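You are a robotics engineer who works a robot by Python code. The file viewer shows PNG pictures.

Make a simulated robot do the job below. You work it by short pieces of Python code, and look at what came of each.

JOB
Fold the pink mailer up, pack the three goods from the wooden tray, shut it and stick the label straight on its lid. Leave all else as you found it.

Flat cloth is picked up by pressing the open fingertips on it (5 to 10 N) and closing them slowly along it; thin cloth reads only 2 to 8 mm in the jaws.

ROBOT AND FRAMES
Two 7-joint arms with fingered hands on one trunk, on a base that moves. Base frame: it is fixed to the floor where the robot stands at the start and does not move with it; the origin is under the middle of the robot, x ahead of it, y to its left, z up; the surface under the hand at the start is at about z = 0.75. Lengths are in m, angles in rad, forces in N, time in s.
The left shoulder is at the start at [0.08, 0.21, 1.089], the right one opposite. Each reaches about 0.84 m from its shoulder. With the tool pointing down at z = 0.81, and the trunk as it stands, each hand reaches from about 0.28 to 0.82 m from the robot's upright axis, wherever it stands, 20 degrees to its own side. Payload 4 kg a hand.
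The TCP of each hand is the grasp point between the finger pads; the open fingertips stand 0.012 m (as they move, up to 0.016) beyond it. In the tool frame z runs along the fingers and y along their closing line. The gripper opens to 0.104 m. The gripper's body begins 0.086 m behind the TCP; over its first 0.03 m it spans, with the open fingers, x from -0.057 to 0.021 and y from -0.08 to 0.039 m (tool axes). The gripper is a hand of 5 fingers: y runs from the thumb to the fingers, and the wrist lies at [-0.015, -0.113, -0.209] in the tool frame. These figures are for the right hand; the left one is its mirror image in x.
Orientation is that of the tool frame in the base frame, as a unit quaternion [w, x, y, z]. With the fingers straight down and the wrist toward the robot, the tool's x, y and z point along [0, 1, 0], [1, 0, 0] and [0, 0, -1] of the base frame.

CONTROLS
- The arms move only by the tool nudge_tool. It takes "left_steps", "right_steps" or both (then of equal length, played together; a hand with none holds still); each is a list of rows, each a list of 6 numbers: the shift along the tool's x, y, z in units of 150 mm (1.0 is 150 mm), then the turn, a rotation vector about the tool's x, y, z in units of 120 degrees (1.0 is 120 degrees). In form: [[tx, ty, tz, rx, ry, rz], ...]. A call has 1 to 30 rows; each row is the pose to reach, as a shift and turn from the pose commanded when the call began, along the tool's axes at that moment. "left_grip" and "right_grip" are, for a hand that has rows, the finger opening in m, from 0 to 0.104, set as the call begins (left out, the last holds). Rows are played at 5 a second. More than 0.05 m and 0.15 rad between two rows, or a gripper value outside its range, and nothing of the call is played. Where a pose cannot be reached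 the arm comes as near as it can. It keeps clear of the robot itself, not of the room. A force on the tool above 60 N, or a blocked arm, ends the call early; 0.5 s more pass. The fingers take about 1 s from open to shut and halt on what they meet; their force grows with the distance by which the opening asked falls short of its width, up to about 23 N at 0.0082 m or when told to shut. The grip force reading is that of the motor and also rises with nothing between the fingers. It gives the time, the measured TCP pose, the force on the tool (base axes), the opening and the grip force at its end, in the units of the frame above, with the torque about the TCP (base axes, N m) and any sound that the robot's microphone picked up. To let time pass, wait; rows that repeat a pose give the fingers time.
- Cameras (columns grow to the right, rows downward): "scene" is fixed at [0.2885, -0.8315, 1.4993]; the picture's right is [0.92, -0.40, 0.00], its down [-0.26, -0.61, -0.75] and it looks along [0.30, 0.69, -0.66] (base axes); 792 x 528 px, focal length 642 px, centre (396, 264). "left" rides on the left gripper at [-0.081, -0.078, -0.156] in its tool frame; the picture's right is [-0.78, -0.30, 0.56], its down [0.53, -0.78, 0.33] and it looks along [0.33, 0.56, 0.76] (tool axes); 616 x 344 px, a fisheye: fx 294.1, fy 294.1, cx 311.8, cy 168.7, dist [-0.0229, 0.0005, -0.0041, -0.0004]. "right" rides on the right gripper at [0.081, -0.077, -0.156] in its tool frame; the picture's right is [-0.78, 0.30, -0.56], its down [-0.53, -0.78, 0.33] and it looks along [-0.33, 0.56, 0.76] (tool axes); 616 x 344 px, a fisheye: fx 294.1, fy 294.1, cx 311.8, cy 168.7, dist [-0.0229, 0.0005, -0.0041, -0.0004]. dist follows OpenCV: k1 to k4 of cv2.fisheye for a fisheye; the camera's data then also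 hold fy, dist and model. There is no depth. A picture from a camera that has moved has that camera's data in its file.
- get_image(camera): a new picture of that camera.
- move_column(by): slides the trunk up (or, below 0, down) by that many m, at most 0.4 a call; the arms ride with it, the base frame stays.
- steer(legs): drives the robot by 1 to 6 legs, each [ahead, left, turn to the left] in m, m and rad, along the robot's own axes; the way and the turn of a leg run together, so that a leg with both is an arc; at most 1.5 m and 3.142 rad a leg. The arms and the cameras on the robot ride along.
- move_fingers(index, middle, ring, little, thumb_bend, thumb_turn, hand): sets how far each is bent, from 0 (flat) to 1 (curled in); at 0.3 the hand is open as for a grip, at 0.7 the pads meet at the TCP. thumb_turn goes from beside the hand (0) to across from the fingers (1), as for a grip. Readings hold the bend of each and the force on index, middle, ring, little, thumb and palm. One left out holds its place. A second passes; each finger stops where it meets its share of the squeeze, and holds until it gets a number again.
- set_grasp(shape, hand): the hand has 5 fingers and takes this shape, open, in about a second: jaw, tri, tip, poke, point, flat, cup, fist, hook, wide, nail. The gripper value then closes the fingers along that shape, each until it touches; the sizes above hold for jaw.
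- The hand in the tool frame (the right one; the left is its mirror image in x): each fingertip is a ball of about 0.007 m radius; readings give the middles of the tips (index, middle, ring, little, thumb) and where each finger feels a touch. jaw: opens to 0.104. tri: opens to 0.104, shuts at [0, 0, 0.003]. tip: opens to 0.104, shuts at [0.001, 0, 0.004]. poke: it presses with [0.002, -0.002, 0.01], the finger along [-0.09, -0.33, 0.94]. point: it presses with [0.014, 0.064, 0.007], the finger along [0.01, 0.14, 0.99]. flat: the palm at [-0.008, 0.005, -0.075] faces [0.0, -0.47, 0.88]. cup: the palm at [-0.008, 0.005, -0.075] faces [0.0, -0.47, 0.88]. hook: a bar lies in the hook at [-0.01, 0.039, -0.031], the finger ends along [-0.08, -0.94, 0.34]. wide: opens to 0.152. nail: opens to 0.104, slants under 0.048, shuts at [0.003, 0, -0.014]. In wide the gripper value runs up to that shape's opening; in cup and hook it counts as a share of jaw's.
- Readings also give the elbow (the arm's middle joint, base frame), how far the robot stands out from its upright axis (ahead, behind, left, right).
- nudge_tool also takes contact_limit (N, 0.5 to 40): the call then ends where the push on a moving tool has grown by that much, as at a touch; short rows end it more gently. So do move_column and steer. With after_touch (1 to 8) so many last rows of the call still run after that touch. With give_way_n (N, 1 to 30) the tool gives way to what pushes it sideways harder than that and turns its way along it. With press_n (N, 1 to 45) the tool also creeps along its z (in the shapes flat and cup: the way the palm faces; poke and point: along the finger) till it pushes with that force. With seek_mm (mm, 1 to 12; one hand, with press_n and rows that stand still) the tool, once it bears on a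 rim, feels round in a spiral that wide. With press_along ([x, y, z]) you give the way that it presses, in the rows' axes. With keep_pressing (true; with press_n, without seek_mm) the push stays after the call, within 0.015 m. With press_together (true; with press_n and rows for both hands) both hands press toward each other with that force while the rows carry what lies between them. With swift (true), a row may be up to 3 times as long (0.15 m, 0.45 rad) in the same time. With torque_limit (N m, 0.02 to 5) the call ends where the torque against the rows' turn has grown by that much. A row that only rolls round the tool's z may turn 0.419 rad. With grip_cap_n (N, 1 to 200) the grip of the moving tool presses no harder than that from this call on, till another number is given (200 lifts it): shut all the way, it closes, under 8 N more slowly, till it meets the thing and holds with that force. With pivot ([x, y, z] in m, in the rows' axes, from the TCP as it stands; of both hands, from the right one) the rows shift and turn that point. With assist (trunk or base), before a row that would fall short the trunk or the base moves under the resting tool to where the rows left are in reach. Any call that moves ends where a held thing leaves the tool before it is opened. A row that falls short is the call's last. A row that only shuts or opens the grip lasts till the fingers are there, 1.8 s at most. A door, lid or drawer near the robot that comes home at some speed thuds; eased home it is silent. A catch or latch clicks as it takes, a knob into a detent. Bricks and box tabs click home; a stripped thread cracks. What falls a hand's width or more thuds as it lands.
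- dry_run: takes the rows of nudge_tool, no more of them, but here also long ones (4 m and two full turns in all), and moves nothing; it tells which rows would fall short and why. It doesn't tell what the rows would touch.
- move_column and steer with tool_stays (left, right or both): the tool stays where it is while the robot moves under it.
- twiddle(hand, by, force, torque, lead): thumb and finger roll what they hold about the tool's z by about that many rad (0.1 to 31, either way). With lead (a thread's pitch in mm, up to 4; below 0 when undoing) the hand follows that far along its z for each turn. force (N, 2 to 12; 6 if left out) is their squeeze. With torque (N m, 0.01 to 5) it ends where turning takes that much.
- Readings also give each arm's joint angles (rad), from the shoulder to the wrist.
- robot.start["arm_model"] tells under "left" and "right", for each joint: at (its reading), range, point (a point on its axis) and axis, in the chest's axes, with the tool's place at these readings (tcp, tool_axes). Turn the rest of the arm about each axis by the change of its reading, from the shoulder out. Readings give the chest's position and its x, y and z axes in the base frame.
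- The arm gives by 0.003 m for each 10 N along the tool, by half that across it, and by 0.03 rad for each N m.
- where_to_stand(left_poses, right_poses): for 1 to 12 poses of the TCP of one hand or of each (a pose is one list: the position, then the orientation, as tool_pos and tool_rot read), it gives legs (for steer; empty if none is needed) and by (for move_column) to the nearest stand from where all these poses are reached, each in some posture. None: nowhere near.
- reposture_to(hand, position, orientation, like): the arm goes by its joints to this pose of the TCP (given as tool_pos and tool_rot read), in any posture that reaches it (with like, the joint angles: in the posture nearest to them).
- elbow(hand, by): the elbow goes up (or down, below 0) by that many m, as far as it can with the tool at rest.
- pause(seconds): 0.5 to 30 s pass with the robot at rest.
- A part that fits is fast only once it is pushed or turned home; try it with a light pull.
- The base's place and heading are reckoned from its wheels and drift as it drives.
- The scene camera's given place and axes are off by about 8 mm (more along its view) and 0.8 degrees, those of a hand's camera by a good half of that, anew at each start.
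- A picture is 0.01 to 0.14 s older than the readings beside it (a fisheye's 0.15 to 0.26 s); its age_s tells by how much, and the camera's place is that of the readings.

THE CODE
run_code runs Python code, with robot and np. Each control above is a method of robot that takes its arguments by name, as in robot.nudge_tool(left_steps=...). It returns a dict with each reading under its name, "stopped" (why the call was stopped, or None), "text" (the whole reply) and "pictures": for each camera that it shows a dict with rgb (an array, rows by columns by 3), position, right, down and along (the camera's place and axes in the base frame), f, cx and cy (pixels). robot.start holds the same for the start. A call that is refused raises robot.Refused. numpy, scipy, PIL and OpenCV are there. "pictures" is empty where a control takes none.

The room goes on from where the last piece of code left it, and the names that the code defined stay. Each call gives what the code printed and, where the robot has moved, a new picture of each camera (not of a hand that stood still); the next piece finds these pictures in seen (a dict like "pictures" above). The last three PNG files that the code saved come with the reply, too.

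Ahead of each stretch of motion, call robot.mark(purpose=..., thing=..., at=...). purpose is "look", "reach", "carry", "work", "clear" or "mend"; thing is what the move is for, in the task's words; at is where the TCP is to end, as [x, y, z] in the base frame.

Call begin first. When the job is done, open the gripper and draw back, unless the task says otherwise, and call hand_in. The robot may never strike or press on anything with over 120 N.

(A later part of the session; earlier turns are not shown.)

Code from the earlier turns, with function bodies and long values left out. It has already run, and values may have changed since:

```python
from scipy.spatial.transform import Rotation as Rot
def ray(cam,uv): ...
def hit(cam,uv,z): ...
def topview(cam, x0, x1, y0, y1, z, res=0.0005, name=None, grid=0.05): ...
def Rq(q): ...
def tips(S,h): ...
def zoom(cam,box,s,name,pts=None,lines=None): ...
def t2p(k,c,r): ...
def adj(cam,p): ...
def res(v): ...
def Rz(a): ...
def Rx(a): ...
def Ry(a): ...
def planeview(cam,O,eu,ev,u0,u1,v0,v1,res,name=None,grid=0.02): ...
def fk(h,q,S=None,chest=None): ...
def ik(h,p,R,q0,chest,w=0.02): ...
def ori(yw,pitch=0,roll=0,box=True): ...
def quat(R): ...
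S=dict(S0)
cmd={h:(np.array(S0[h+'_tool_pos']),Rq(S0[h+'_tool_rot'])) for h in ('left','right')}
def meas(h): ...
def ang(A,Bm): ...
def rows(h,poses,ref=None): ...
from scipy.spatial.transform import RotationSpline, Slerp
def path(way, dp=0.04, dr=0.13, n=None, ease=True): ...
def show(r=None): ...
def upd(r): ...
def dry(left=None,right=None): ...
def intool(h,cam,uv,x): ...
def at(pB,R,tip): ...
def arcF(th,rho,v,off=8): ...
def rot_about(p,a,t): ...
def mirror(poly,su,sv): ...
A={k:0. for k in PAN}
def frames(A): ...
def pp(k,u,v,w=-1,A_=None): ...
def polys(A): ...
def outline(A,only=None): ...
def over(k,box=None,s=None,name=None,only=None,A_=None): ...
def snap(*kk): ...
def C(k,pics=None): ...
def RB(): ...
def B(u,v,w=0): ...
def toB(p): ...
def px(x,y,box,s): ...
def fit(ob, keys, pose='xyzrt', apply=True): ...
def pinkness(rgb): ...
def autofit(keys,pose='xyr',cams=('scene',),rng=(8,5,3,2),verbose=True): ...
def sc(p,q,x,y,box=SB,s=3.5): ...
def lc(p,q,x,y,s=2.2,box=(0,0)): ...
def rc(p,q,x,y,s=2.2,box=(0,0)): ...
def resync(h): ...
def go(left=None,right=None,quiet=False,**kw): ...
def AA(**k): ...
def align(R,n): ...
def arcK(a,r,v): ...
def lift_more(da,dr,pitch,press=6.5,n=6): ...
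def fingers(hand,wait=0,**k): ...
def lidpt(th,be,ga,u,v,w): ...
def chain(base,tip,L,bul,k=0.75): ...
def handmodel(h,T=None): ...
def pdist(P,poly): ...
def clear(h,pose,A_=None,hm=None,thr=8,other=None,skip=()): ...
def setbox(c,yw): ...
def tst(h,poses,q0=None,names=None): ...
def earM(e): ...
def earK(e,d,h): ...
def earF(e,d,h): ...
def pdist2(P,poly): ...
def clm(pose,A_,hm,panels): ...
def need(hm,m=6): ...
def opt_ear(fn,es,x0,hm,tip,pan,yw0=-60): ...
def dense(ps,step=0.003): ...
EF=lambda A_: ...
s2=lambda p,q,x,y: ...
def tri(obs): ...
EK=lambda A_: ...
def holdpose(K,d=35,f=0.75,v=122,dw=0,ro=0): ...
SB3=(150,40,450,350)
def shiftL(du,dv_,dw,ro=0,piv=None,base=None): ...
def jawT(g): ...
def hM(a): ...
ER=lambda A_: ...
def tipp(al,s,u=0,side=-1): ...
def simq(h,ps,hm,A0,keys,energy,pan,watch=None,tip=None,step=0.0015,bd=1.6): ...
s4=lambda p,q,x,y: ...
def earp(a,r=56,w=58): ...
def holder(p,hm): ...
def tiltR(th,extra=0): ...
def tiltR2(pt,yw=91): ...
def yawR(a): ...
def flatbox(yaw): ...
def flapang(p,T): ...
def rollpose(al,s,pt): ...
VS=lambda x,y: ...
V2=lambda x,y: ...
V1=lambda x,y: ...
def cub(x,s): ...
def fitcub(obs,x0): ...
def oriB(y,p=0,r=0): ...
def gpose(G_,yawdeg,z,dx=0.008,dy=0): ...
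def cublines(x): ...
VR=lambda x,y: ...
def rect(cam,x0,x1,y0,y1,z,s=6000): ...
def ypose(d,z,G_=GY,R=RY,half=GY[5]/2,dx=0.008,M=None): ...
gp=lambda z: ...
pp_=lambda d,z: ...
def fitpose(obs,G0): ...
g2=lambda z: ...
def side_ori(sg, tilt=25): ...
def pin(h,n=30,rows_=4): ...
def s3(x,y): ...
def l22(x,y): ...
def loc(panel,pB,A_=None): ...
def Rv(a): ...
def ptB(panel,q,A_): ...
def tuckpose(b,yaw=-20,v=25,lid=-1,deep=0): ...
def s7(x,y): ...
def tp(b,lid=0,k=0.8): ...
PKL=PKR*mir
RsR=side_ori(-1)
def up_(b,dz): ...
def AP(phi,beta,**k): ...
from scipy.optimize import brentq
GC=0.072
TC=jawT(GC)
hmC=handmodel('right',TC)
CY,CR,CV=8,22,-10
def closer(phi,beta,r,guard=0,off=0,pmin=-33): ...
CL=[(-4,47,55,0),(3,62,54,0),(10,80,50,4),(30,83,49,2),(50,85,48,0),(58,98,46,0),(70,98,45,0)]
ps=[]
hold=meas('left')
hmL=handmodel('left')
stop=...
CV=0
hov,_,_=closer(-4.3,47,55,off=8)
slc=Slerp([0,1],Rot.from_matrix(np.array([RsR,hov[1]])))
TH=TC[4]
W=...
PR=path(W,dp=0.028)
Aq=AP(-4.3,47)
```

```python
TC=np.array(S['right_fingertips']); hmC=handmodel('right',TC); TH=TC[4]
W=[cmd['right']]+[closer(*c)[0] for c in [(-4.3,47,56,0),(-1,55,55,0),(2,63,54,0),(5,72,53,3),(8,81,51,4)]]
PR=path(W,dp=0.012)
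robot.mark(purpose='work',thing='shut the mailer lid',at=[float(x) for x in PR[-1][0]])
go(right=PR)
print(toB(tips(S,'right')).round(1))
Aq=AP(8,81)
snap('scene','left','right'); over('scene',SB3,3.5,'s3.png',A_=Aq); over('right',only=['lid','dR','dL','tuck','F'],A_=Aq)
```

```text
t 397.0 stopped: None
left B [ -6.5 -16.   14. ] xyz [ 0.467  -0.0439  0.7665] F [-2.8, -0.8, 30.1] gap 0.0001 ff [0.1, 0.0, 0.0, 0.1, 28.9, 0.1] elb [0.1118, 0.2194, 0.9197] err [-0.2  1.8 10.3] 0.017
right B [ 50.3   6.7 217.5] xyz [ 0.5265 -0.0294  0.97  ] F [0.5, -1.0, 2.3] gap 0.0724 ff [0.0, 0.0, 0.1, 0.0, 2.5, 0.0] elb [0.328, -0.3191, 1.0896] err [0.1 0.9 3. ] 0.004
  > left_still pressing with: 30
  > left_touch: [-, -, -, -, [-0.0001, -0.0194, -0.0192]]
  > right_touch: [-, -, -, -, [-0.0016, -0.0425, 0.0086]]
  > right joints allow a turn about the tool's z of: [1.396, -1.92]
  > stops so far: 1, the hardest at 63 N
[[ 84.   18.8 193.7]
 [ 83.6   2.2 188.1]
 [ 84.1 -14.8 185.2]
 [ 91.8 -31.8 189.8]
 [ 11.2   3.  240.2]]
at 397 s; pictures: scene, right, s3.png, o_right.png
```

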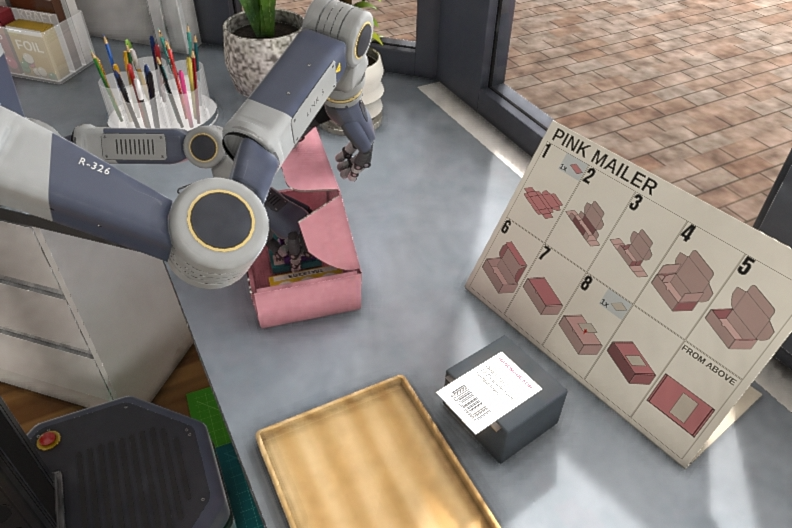

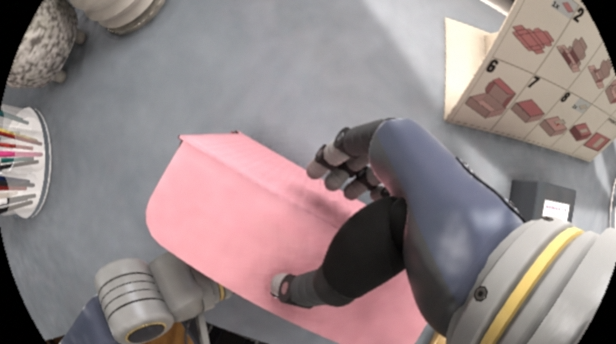

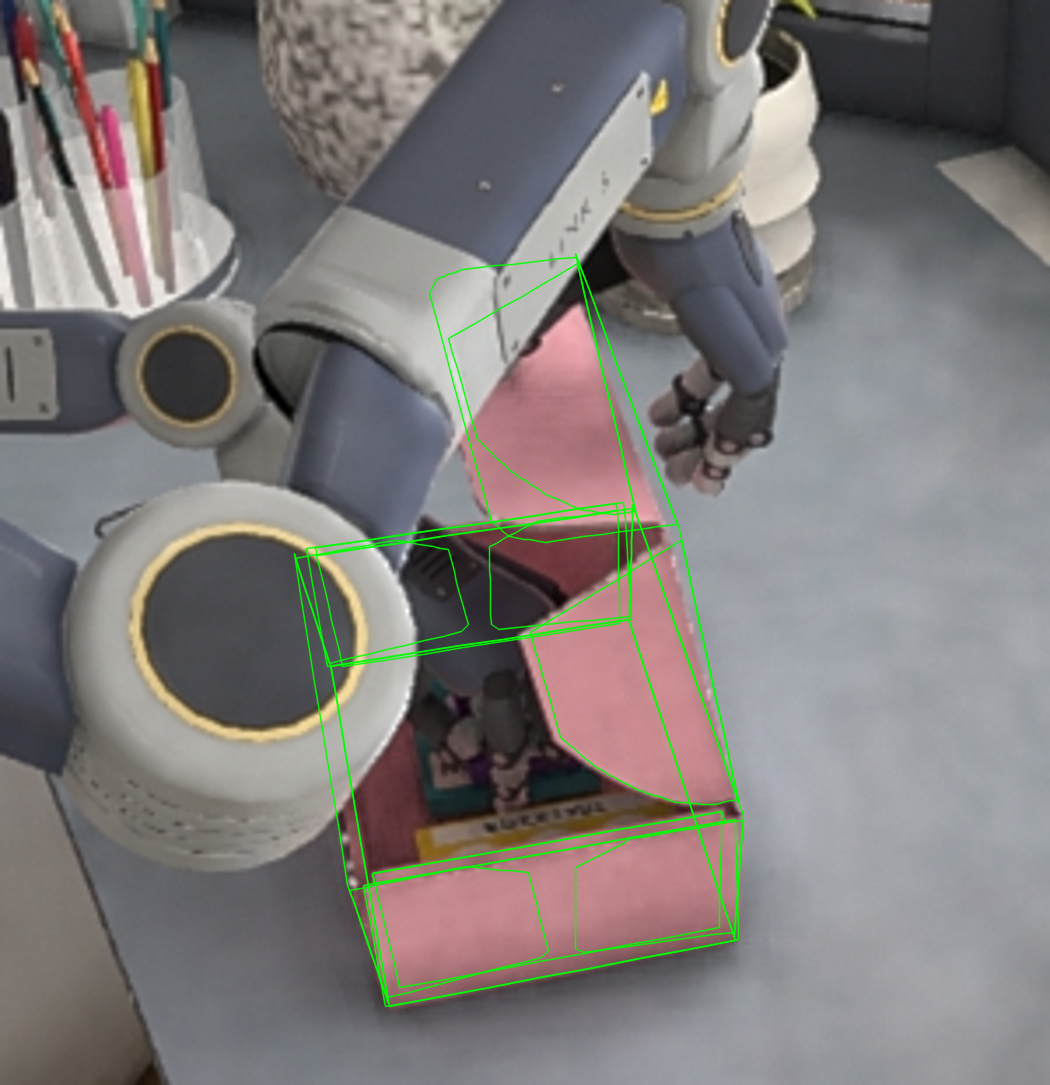

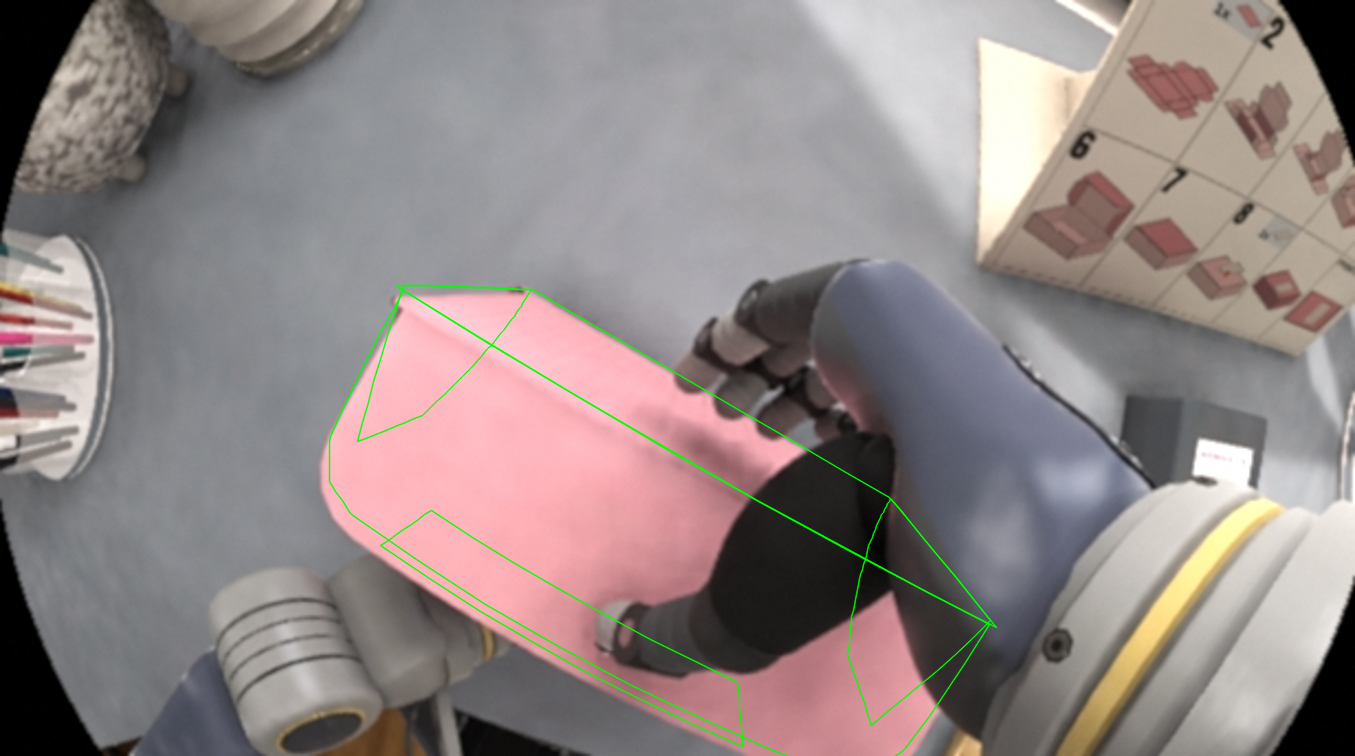

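```python
ob=[('scene','lid',(307.5,-112),s3(668,526)),('scene','dR',(279,-179),s3(521,636)),('scene','tuck',(360,-108.5),s3(535,524)),('right','lid',(307.5,112),l22(396,300))]
A.update(lid=13,tuck=76); fit(ob,['lid','tuck'],pose='')
print(loc('tuck',toB(tips(S,'right')))[4].round(1)-[307.5,0,0],loc('lid',toB(tips(S,'right')))[:4].round(1))
pL,RL=cmd['left']; pL=pL-np.array([0,0,0.007]); cmd['left']=(pL,RL)
RS=ori(-85,15); sll=Slerp([0,1],Rot.from_matrix(np.array([RL,RS])))
wait=at((106,150,70),RS,PKL)
WL=[cmd['left'],(B(-8,-16,35),RL),(B(-35,5,95),RL),(B(-48,85,112),sll(0.1).as_matrix()),(B(-30,165,108),sll(0.35).as_matrix()),(B(55,190,90),sll(0.75).as_matrix()),wait]
PL=path(WL,dp=0.032); n=len(PL); k=6
pr,Rr=cmd['right']; pm=meas('right')[0]; cmd['right']=(pm-np.array([0,0,0.001]),Rr)
SEQ=[(10,76,48,4),(18,81,48,2),(28,83,48,0),(38,84,48,0),(46,85,48,0)]
PR=[cmd['right']]*k+path([cmd['right']]+[closer(*c)[0] for c in SEQ[1:]],n=n-k)
for a,b in zip(PL,PR):
    t=toB(b[0]+b[1]@TH); ph=np.interp(-t[0],[-11,15,40,60,75],[10,18,28,38,46])
    Aq=AP(ph,80); print(toB(a[0]).round(0),t.round(0),round(ph),clear('left',a,Aq,hmL,thr=16,other=(hmC,b),skip=('base','eFL','eKL')),holder(a,hmL))
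dry(PL,PR)
```

```text
c [ 0.4757 -0.029   0.7525] yaw -8.1 tilt [0. 0.] {'lid': np.float64(13.8), 'tuck': np.float64(68.0)} res [1.9 0.5 0.1 3.4]
[50.4  3.  -5.2] [[272.4  18.8 -20. ]
 [266.9   2.2 -18.7]
 [264.  -14.8 -18.6]
 [267.3 -31.8 -27.1]]
[ -6. -17.  10.] [ 13.   1. 238.] 10  306
[ -8. -16.  36.] [ 13.   1. 238.] 10  304
[-21. -10.  69.] [ 13.   1. 238.] 10  296
[-34.   3.  93.] [ 13.   1. 238.] 10  281
[-39.  27. 104.] [ 13.   1. 238.] 10  255
[-44.  61. 110.] [ 13.   1. 238.] 10 palm/dL:10 palm/tuck:14 218
[-49.  94. 112.] [  3.   0. 231.] 12 lit0/dL:0 palm/dL:1 ring0/dL:9 lit1/dL:14 palm/tuck:15 182
[-45. 131. 111.] [-13.  -0. 220.] 17 mid0/dL:7 mid1/dL:14 143
[-34. 161. 109.] [-26.  -0. 209.] 22  116
[-14. 172. 105.] [-36.  -0. 200.] 26  114
[ 19. 183.  99.] [-45.  -0. 190.] 30  128
[ 52. 189.  91.] [-53.   0. 180.] 34  153
[ 77. 183.  83.] [-60.  -0. 170.] 38  185
[ 99. 163.  76.] [-65.  -0. 160.] 41  218
[108. 152.  73.] [-68.   0. 156.] 42  232
every row is in reach
left fingertips at the last pose, as now bent (base frame): [[0.6, 0.106, 0.821], [0.613, 0.121, 0.869], [0.629, 0.126, 0.876], [0.642, 0.128, 0.881], [0.598, 0.12, 0.863]]
right fingertips at the last pose, as now bent (base frame): [[0.496, -0.013, 0.908], [0.496, -0.029, 0.902], [0.496, -0.046, 0.899], [0.498, -0.065, 0.906], [0.408, -0.018, 0.91]]
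at 397 s; pictures: scene
```

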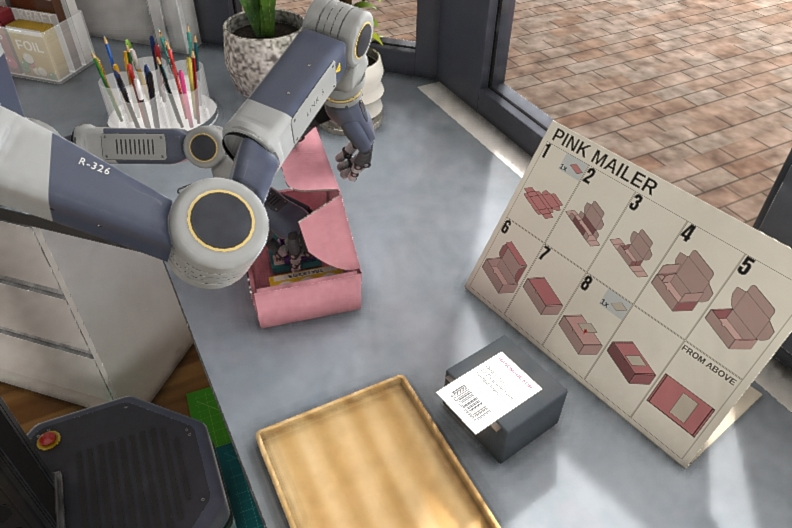

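```python
A['tuck']=73
WL=[cmd['left'],(B(-8,-16,35),RL),(B(-42,0,98),RL),(B(-72,85,112),sll(0.05).as_matrix()),(B(-62,178,106),sll(0.3).as_matrix()),(B(45,200,90),sll(0.75).as_matrix()),wait]
PL=path(WL,dp=0.034); n=len(PL); k=8
SEQ=[(16,81,49,3),(28,84,49,0),(38,85,48,0),(46,86,48,0)]
PR0=path([cmd['right']]+[closer(*c)[0] for c in SEQ],dp=0.014)
PR=[cmd['right']]*k+PR0; PL=PL+[PL[-1]]*(len(PR)-len(PL))
PL=path(WL,n=len(PR))
for a,b in zip(PL,PR):
    t=toB(b[0]+b[1]@TH); ph=np.interp(-t[0],[-11,8,36,56,69],[10,16,28,38,46])
    Aq=AP(ph,80); print(toB(a[0]).round(0),t.round(0),round(ph),clear('left',a,Aq,hmL,thr=20,other=(hmC,b),skip=('base','eFL','eKL')),holder(a,hmL))
```

```text
[ -6. -17.  10.] [ 13.   1. 238.] 10  306
[ -8. -16.  36.] [ 13.   1. 238.] 10  304
[-20. -12.  68.] [ 13.   1. 238.] 10  298
[-38.  -3.  94.] [ 13.   1. 238.] 10  286
[-50.  14. 103.] [ 13.   1. 238.] 10  267
[-62.  45. 109.] [ 13.   1. 238.] 10  234
[-71.  79. 112.] [ 13.   1. 238.] 10  197
[-74. 114. 111.] [ 13.   1. 238.] 10  158
[-72. 152. 109.] [  8.   1. 235.] 11  117
[-64. 177. 106.] [ -2.   0. 228.] 14  92
[-45. 183. 103.] [-14.  -0. 219.] 19  91
[-11. 190.  99.] [-26.  -0. 209.] 24  102
[ 25. 197.  94.] [-37.  -0. 198.] 29  125
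[ 53. 200.  88.] [-47.  -0. 186.] 34  151
[ 78. 186.  82.] [-57.  -0. 173.] 39  187
[ 99. 163.  76.] [-64.  -0. 161.] 43  218
[108. 152.  73.] [-67.  -0. 155.] 45  232
at 397 s; pictures: none, as the robot has not moved
```

```python
robot.mark(purpose='work',thing='shut the mailer lid',at=[float(x) for x in PR[-1][0]])
go(left=PL,right=PR)
print(toB(tips(S,'right')).round(1),toB(tips(S,'left'))[0].round(1))
Aq=AP(46,86)
snap('scene','left','right'); over('scene',SB3,3.5,'s3.png',A_=Aq); over('right',only=['lid','dR','dL','tuck','F'],A_=Aq); over('left',only=['lid','dL','tuck','F','K','oL'],A_=Aq)
```

```text
t 401.6 stopped: None
left B [107.3 152.2  73.7] xyz [0.6033 0.1067 0.8262] F [0.3, -0.5, 0.6] gap 0.0001 ff [0.1, 0.0, 0.1, 0.1, 0.1, 0.0] elb [0.3355, 0.2424, 1.0627] err [0. 0. 0.] 0.0
right B [-20.8   6.6 158.8] xyz [ 0.456  -0.0195  0.9113] F [-1.3, 1.2, 2.9] gap 0.0696 ff [0.1, 0.0, 0.0, 0.0, 2.2, 0.1] elb [0.2163, -0.3663, 1.0034] err [ 3.  -0.4  1.5] 0.006
  > right_touch: [-, -, -, -, [-0.0023, -0.0401, 0.0072]]
  > left joints allow a turn about the tool's z of: [0.0, -3.491]
  > right joints allow a turn about the tool's z of: [1.92, -0.873]
  > stops so far: 1, the hardest at 63 N
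[[ 20.1  19.7 156.8]
 [ 22.9   3.6 150.6]
 [ 25.2 -13.2 147.1]
 [ 29.8 -30.7 153.8]
 [-64.7   1.9 158. ]] [104.9 150.7  71.5]
at 402 s; pictures: scene, right, left, s3.png, o_right.png, o_left.png
```

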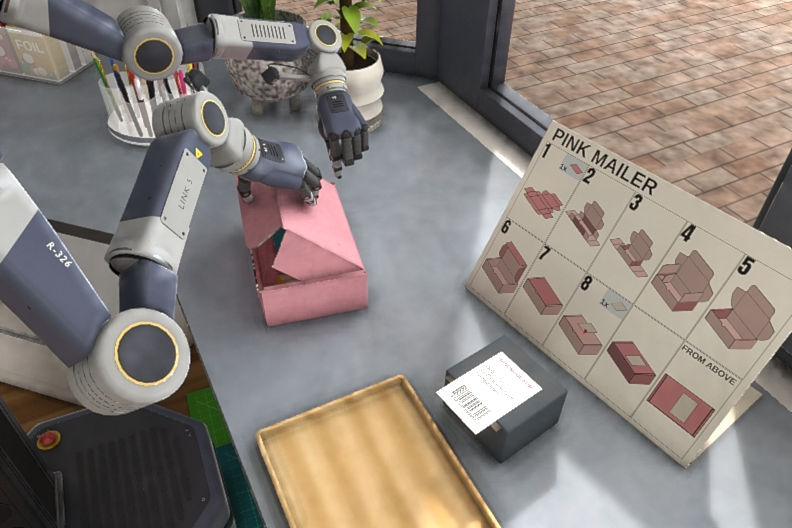

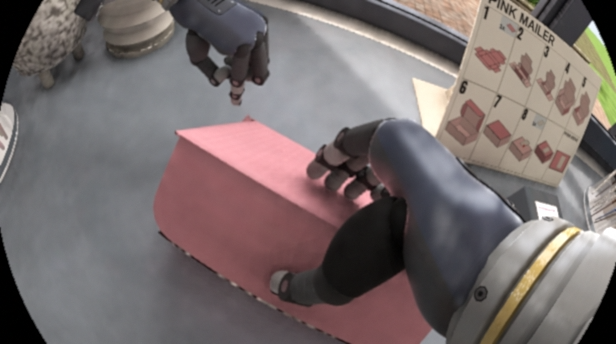

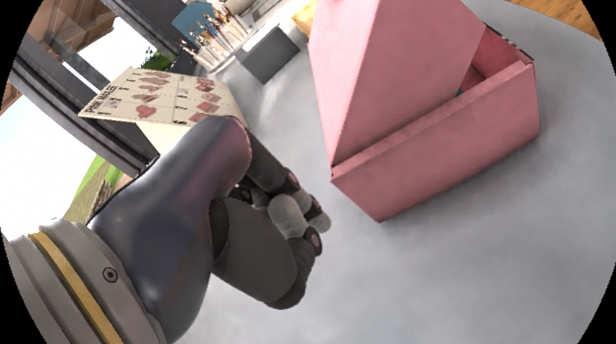

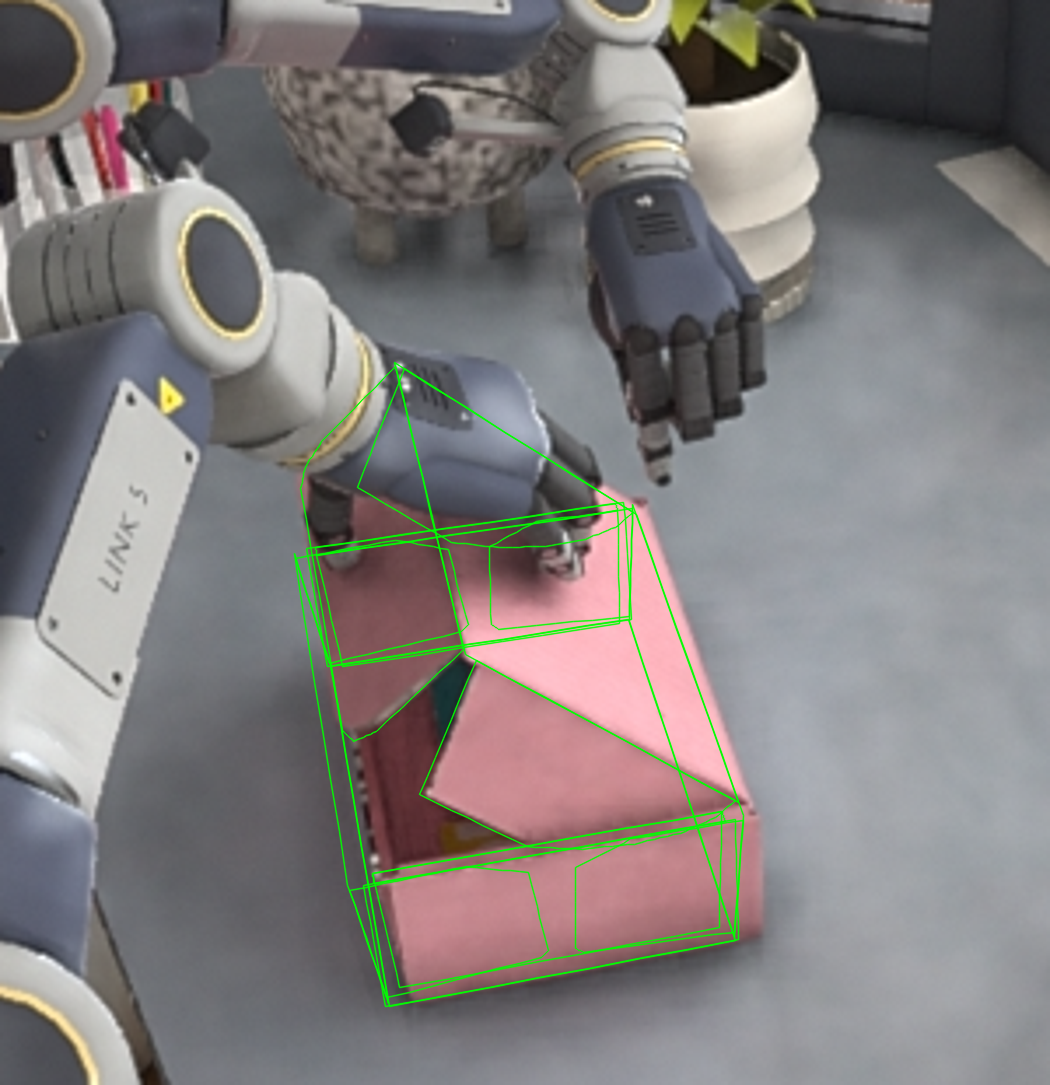

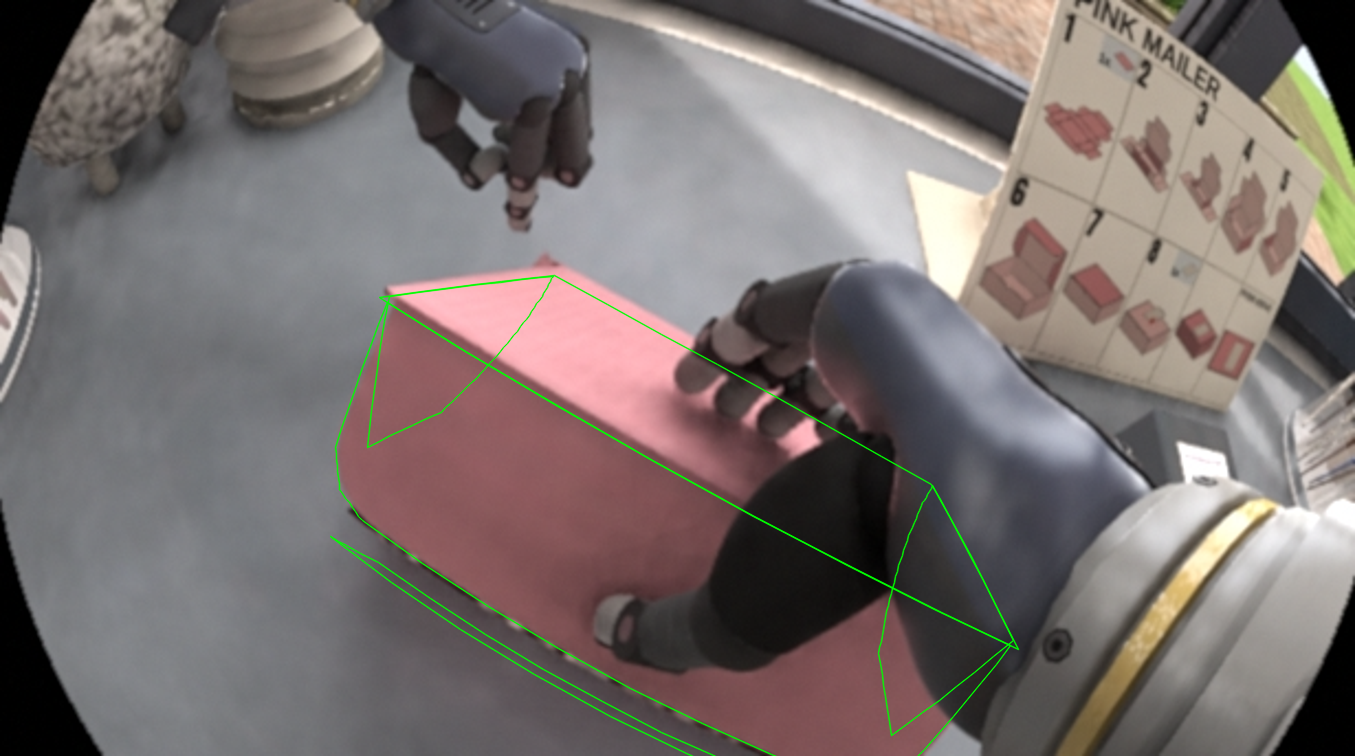

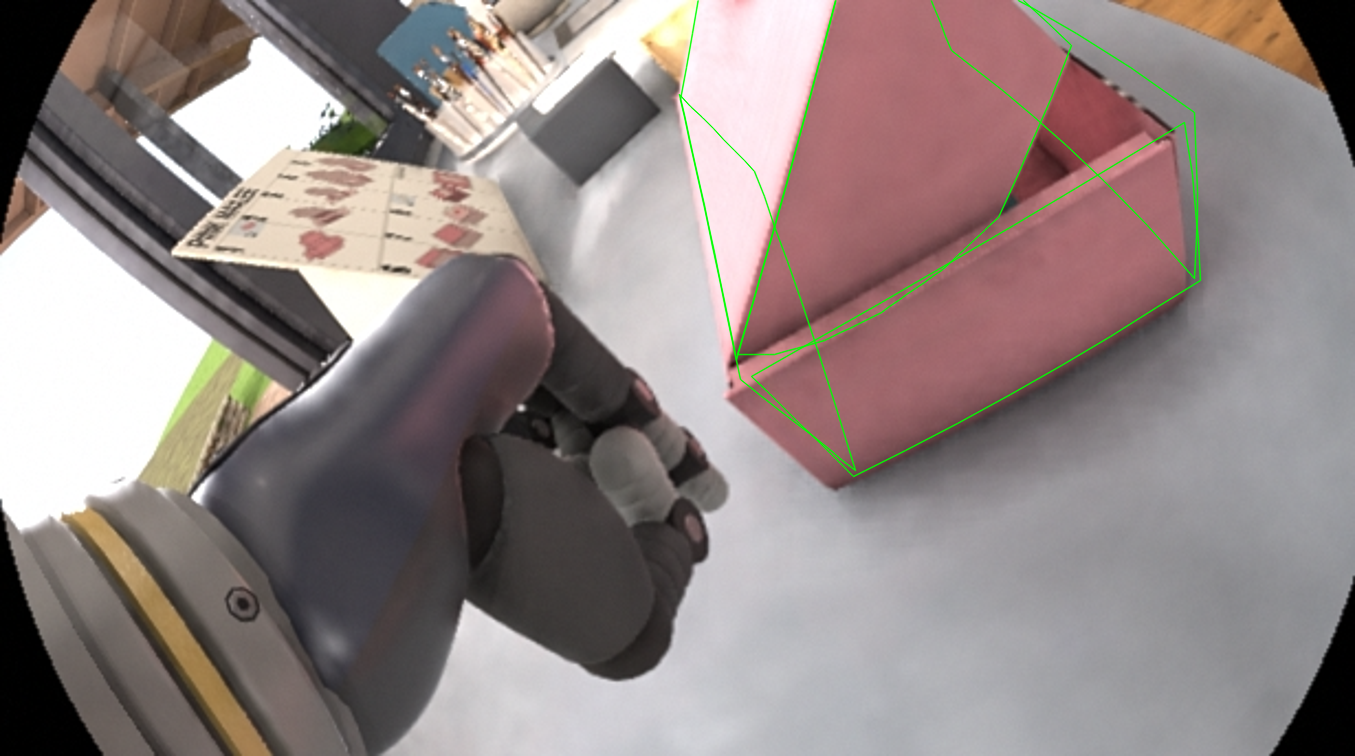

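```python
A.update(Aq)
ob=[('scene','oR',(-80.5,-123,-2),s3(410,997)),('scene','oR',(80.5,-123,-2),s3(762,933)),('scene','oR',(80.5,-199,-2),s3(762,817)),('scene','lid',(307.5,-112,-1),s3(465,654)),('scene','dR',(279,-179),s3(428,793)),
    ('scene','lid',(154.5,-112,-1),s3(748,802)),
    ('left','oL',(80.5,123,-2),l22(838,488)),('left','oL',(80.5,199,-2),l22(728,398)),('left','oL',(-80.5,199,-2),l22(1171,141)),('left','oL',(-80.5,123,-2),l22(1187,290)),('left','dL',(279,179),l22(1070,52)),
    ('right','lid',(307.5,112,-1),l22(388,291)),('scene','tuck',(360,-108.5),s3(378,722))]
fit(ob,['K','lid','tuck'],pose='xyr')
print(loc('tuck',toB(tips(S,'right')))[4].round(1)-[307.5,0,0],loc('lid',toB(tips(S,'right')))[:4].round(1))
over('scene',SB3,3.5,'s3.png'); over('right',only=['lid','dR','dL','tuck','F']); over('left',only=['lid','dL','tuck','F','K','oL'])
```

```text
c [ 0.4855 -0.0287  0.7525] yaw -7.7 tilt [0. 0.] {'K': np.float64(90.3), 'lid': np.float64(46.3), 'tuck': np.float64(79.7)} res [1.4 0.8 1.8 2.3 0.6 1.6 2.2 0.7 2.  1.7 1.9 3.9 0.8]
[46.7  0.8 -8.2] [[260.6  18.  -13.9]
 [254.3   1.8 -11.3]
 [250.3 -15.  -10.2]
 [251.7 -32.5 -18.2]]
at 402 s; pictures: s3.png, o_right.png, o_left.png
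```

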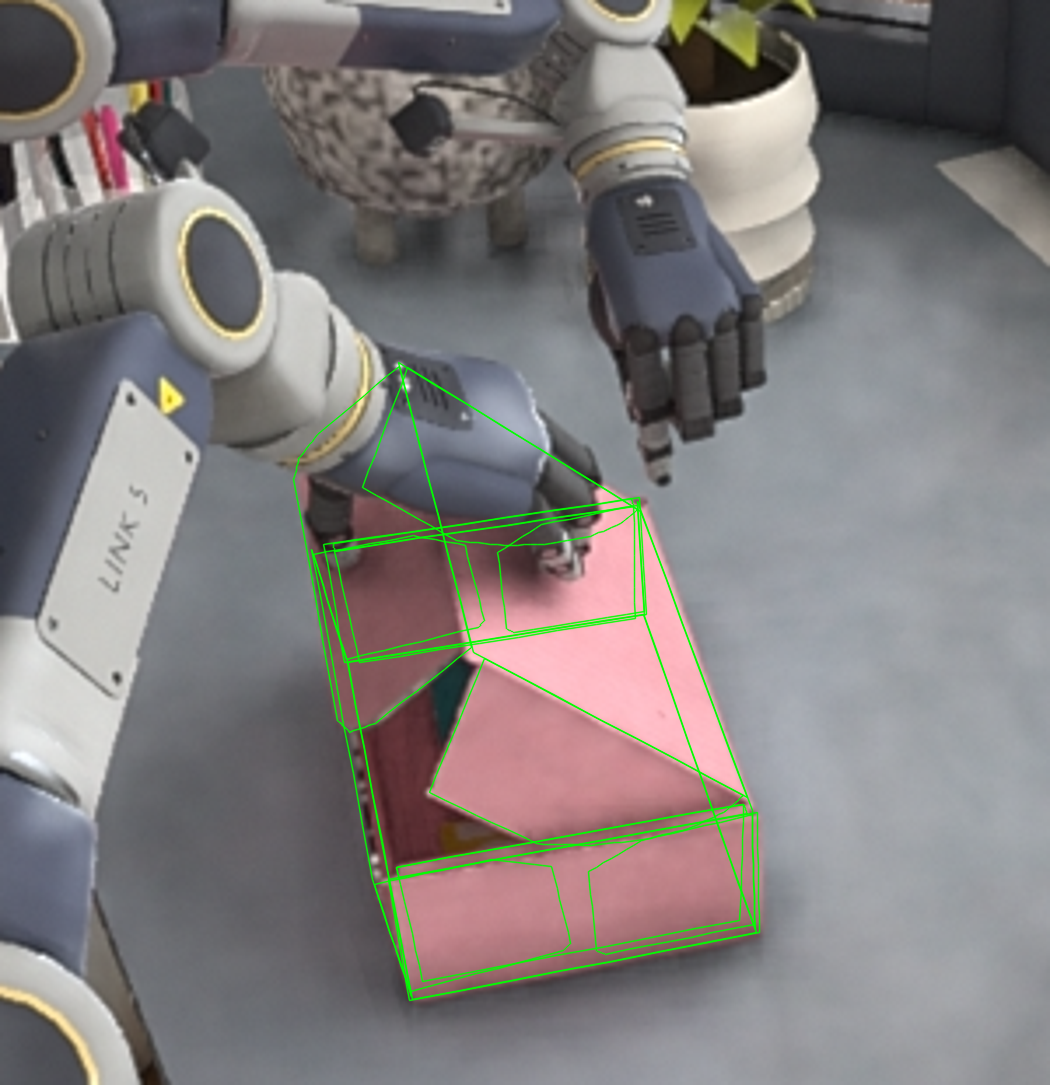

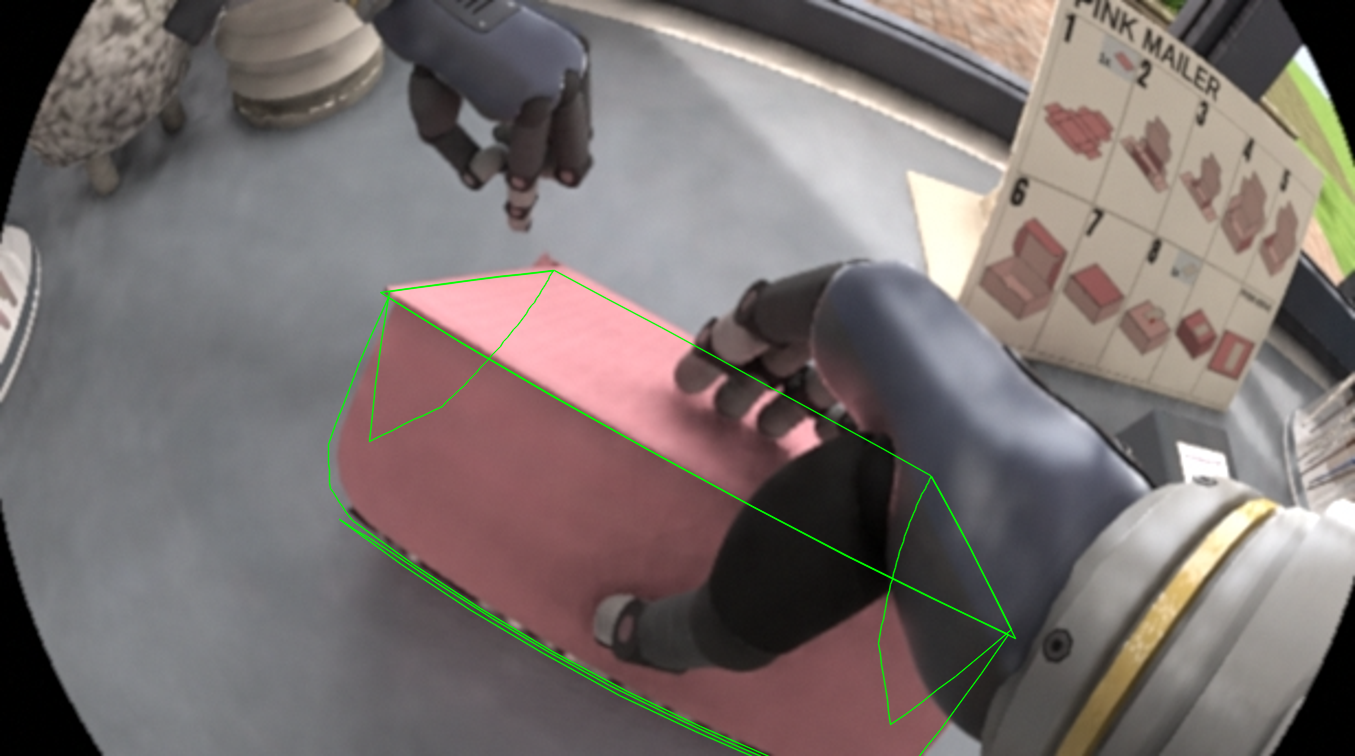

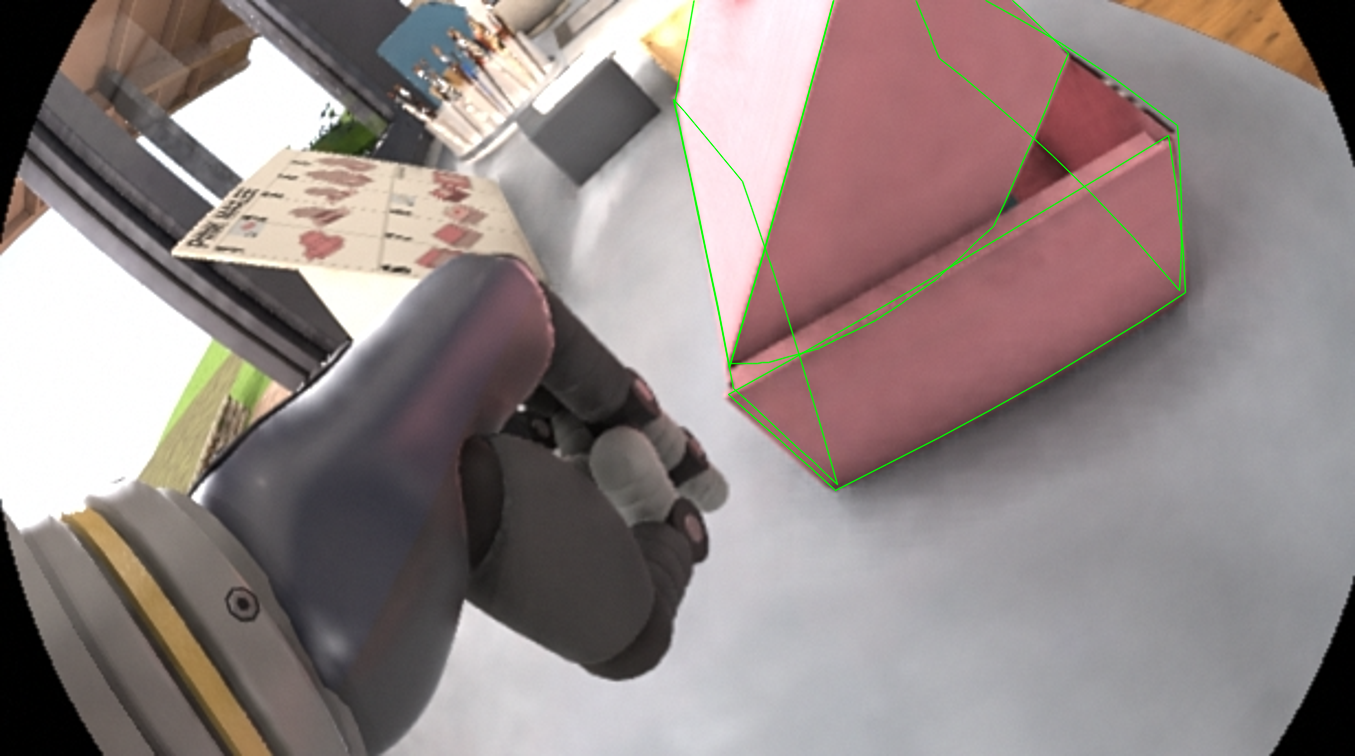

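```python
A['F']=85; A['tuck']=81
hmL=handmodel('left')
for yaw,pit,rl in ((-85,15,0),(-85,10,0),(-85,12,-4),(-85,12,4)):
    stop=at((89,50,61),ori(yaw,pit,rl),PKL)
    print(yaw,pit,rl,clear('left',stop,A,hmL,thr=8,other=(hmC,meas('right'))),toB(stop[0]+stop[1]@np.array([0,-0.02,-0.029])).round(0)); tst('left',[stop])
stop=at((89,50,61),ori(-85,12,0),PKL)
PL=path([cmd['left'],at((96,100,66),ori(-85,13),PKL),at((93,55,62),stop[1],PKL),stop],dp=0.022)
dry(PL)
```

```text
-85 15 0 th1/lid:-4 th1/K:-3 th2/lid:1 idx2/K:1 idx2/lid:1 idx1/K:2 idx1/lid:2 th2/K:3 th0/lid:8 [89. 78. 87.]
left 0 [0.583 0.01  0.816] err 0.0000 0.000 [-0.04  0.94 -0.11  0.44  1.01 -1.42 -1.7 ] elb [0.31 0.2  1.03] wr [0.61 0.17 0.99]
-85 10 0 th1/lid:-2 th1/K:0 idx2/K:1 idx1/K:1 idx1/lid:1 idx2/lid:2 th2/lid:3 th2/K:5 [89. 76. 89.]
left 0 [0.583 0.01  0.816] err 0.0000 0.000 [-0.06  0.94 -0.15  0.49  0.95 -1.41 -1.62] elb [0.31 0.2  1.03] wr [0.6  0.16 1.  ]
-85 12 -4 th1/lid:-1 th1/K:0 idx2/K:2 idx2/lid:2 idx1/K:2 idx1/lid:2 th2/lid:4 th2/K:5 [91. 77. 88.]
left 0 [0.583 0.01  0.816] err 0.0000 0.000 [-0.07  1.04 -0.13  0.29  0.99 -1.42 -1.68] elb [0.33 0.2  1.05] wr [0.62 0.16 1.  ]
-85 12 4 th1/lid:-4 th1/K:-2 th2/lid:0 idx1/K:1 idx1/lid:1 idx2/K:1 idx2/lid:1 th2/K:3 th0/lid:7 [87. 77. 88.]
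left 0 [0.582 0.01  0.816] err 0.0000 0.000 [-0.04  0.86 -0.14  0.61  0.97 -1.39 -1.64] elb [0.29 0.2  1.01] wr [0.59 0.16 1.  ]
every row is in reach
left fingertips at the last pose, as now bent (base frame): [[0.579, 0.01, 0.812], [0.591, 0.023, 0.86], [0.607, 0.027, 0.868], [0.62, 0.03, 0.873], [0.576, 0.022, 0.854]]
at 402 s; pictures: scene
```

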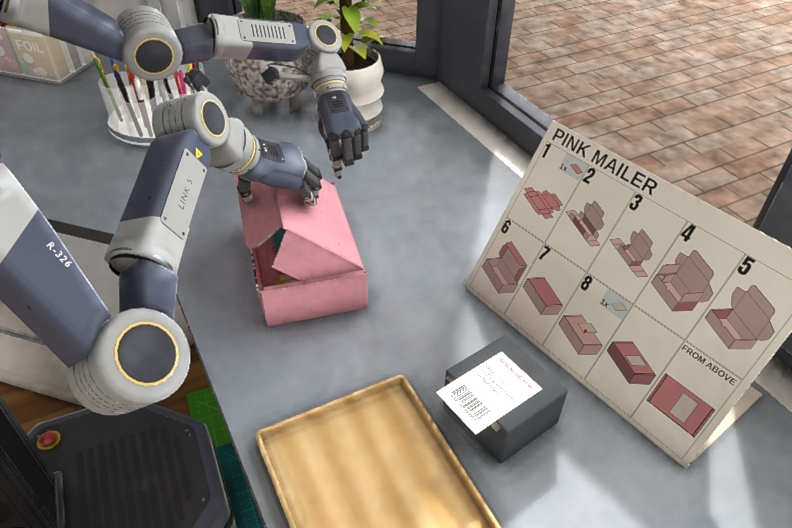

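```python
stop=at((88,48,62),ori(-85,12,0),PKL)
PL=path([cmd['left'],at((97,100,68),ori(-85,13),PKL),at((93,55,63),stop[1],PKL),stop],dp=0.022)
robot.mark(purpose='reach',thing='back wall of the mailer',at=[float(x) for x in stop[0]])
go(left=PL)
print(toB(tips(S,'right')).round(1),toB(tips(S,'left'))[0].round(1))
snap('scene','left','right'); over('scene',SB3,3.5,'s3.png'); over('left',only=['lid','dL','tuck','F','K','oL'])
```

```text
t 403.5 stopped: None
left B [90.8 47.5 63.9] xyz [0.5818 0.0063 0.8164] F [3.5, 0.0, 1.5] gap 0.0001 ff [3.2, 0.0, 0.1, 0.1, 0.1, 0.1] elb [0.3046, 0.1985, 1.0203] err [ 0.5 -2.1 -0.9] 0.006
right B [-30.7   5.3 158.8] xyz [ 0.4557 -0.0193  0.9113] F [-1.6, -0.1, 2.1] gap 0.0716 ff [0.0, 0.0, 0.1, 0.0, 2.8, 0.0] elb [0.218, -0.3655, 0.9991] err [ 2.7 -0.2  1.5] 0.01
  > left_touch: [[-0.0083, 0.003, -0.01], -, -, -, -]
  > right_touch: [-, -, -, -, [-0.0033, -0.0409, 0.0064]]
  > left joints allow a turn about the tool's z of: [0.175, -2.094]
  > stops so far: 1, the hardest at 63 N
[[ 10.2  18.2 156.7]
 [ 13.    2.1 150.4]
 [ 15.1 -14.7 146.9]
 [ 19.7 -32.2 153.6]
 [-74.7  -0.9 157. ]] [88.2 47.7 60.8]
at 404 s; pictures: scene, left, s3.png, o_left.png
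```

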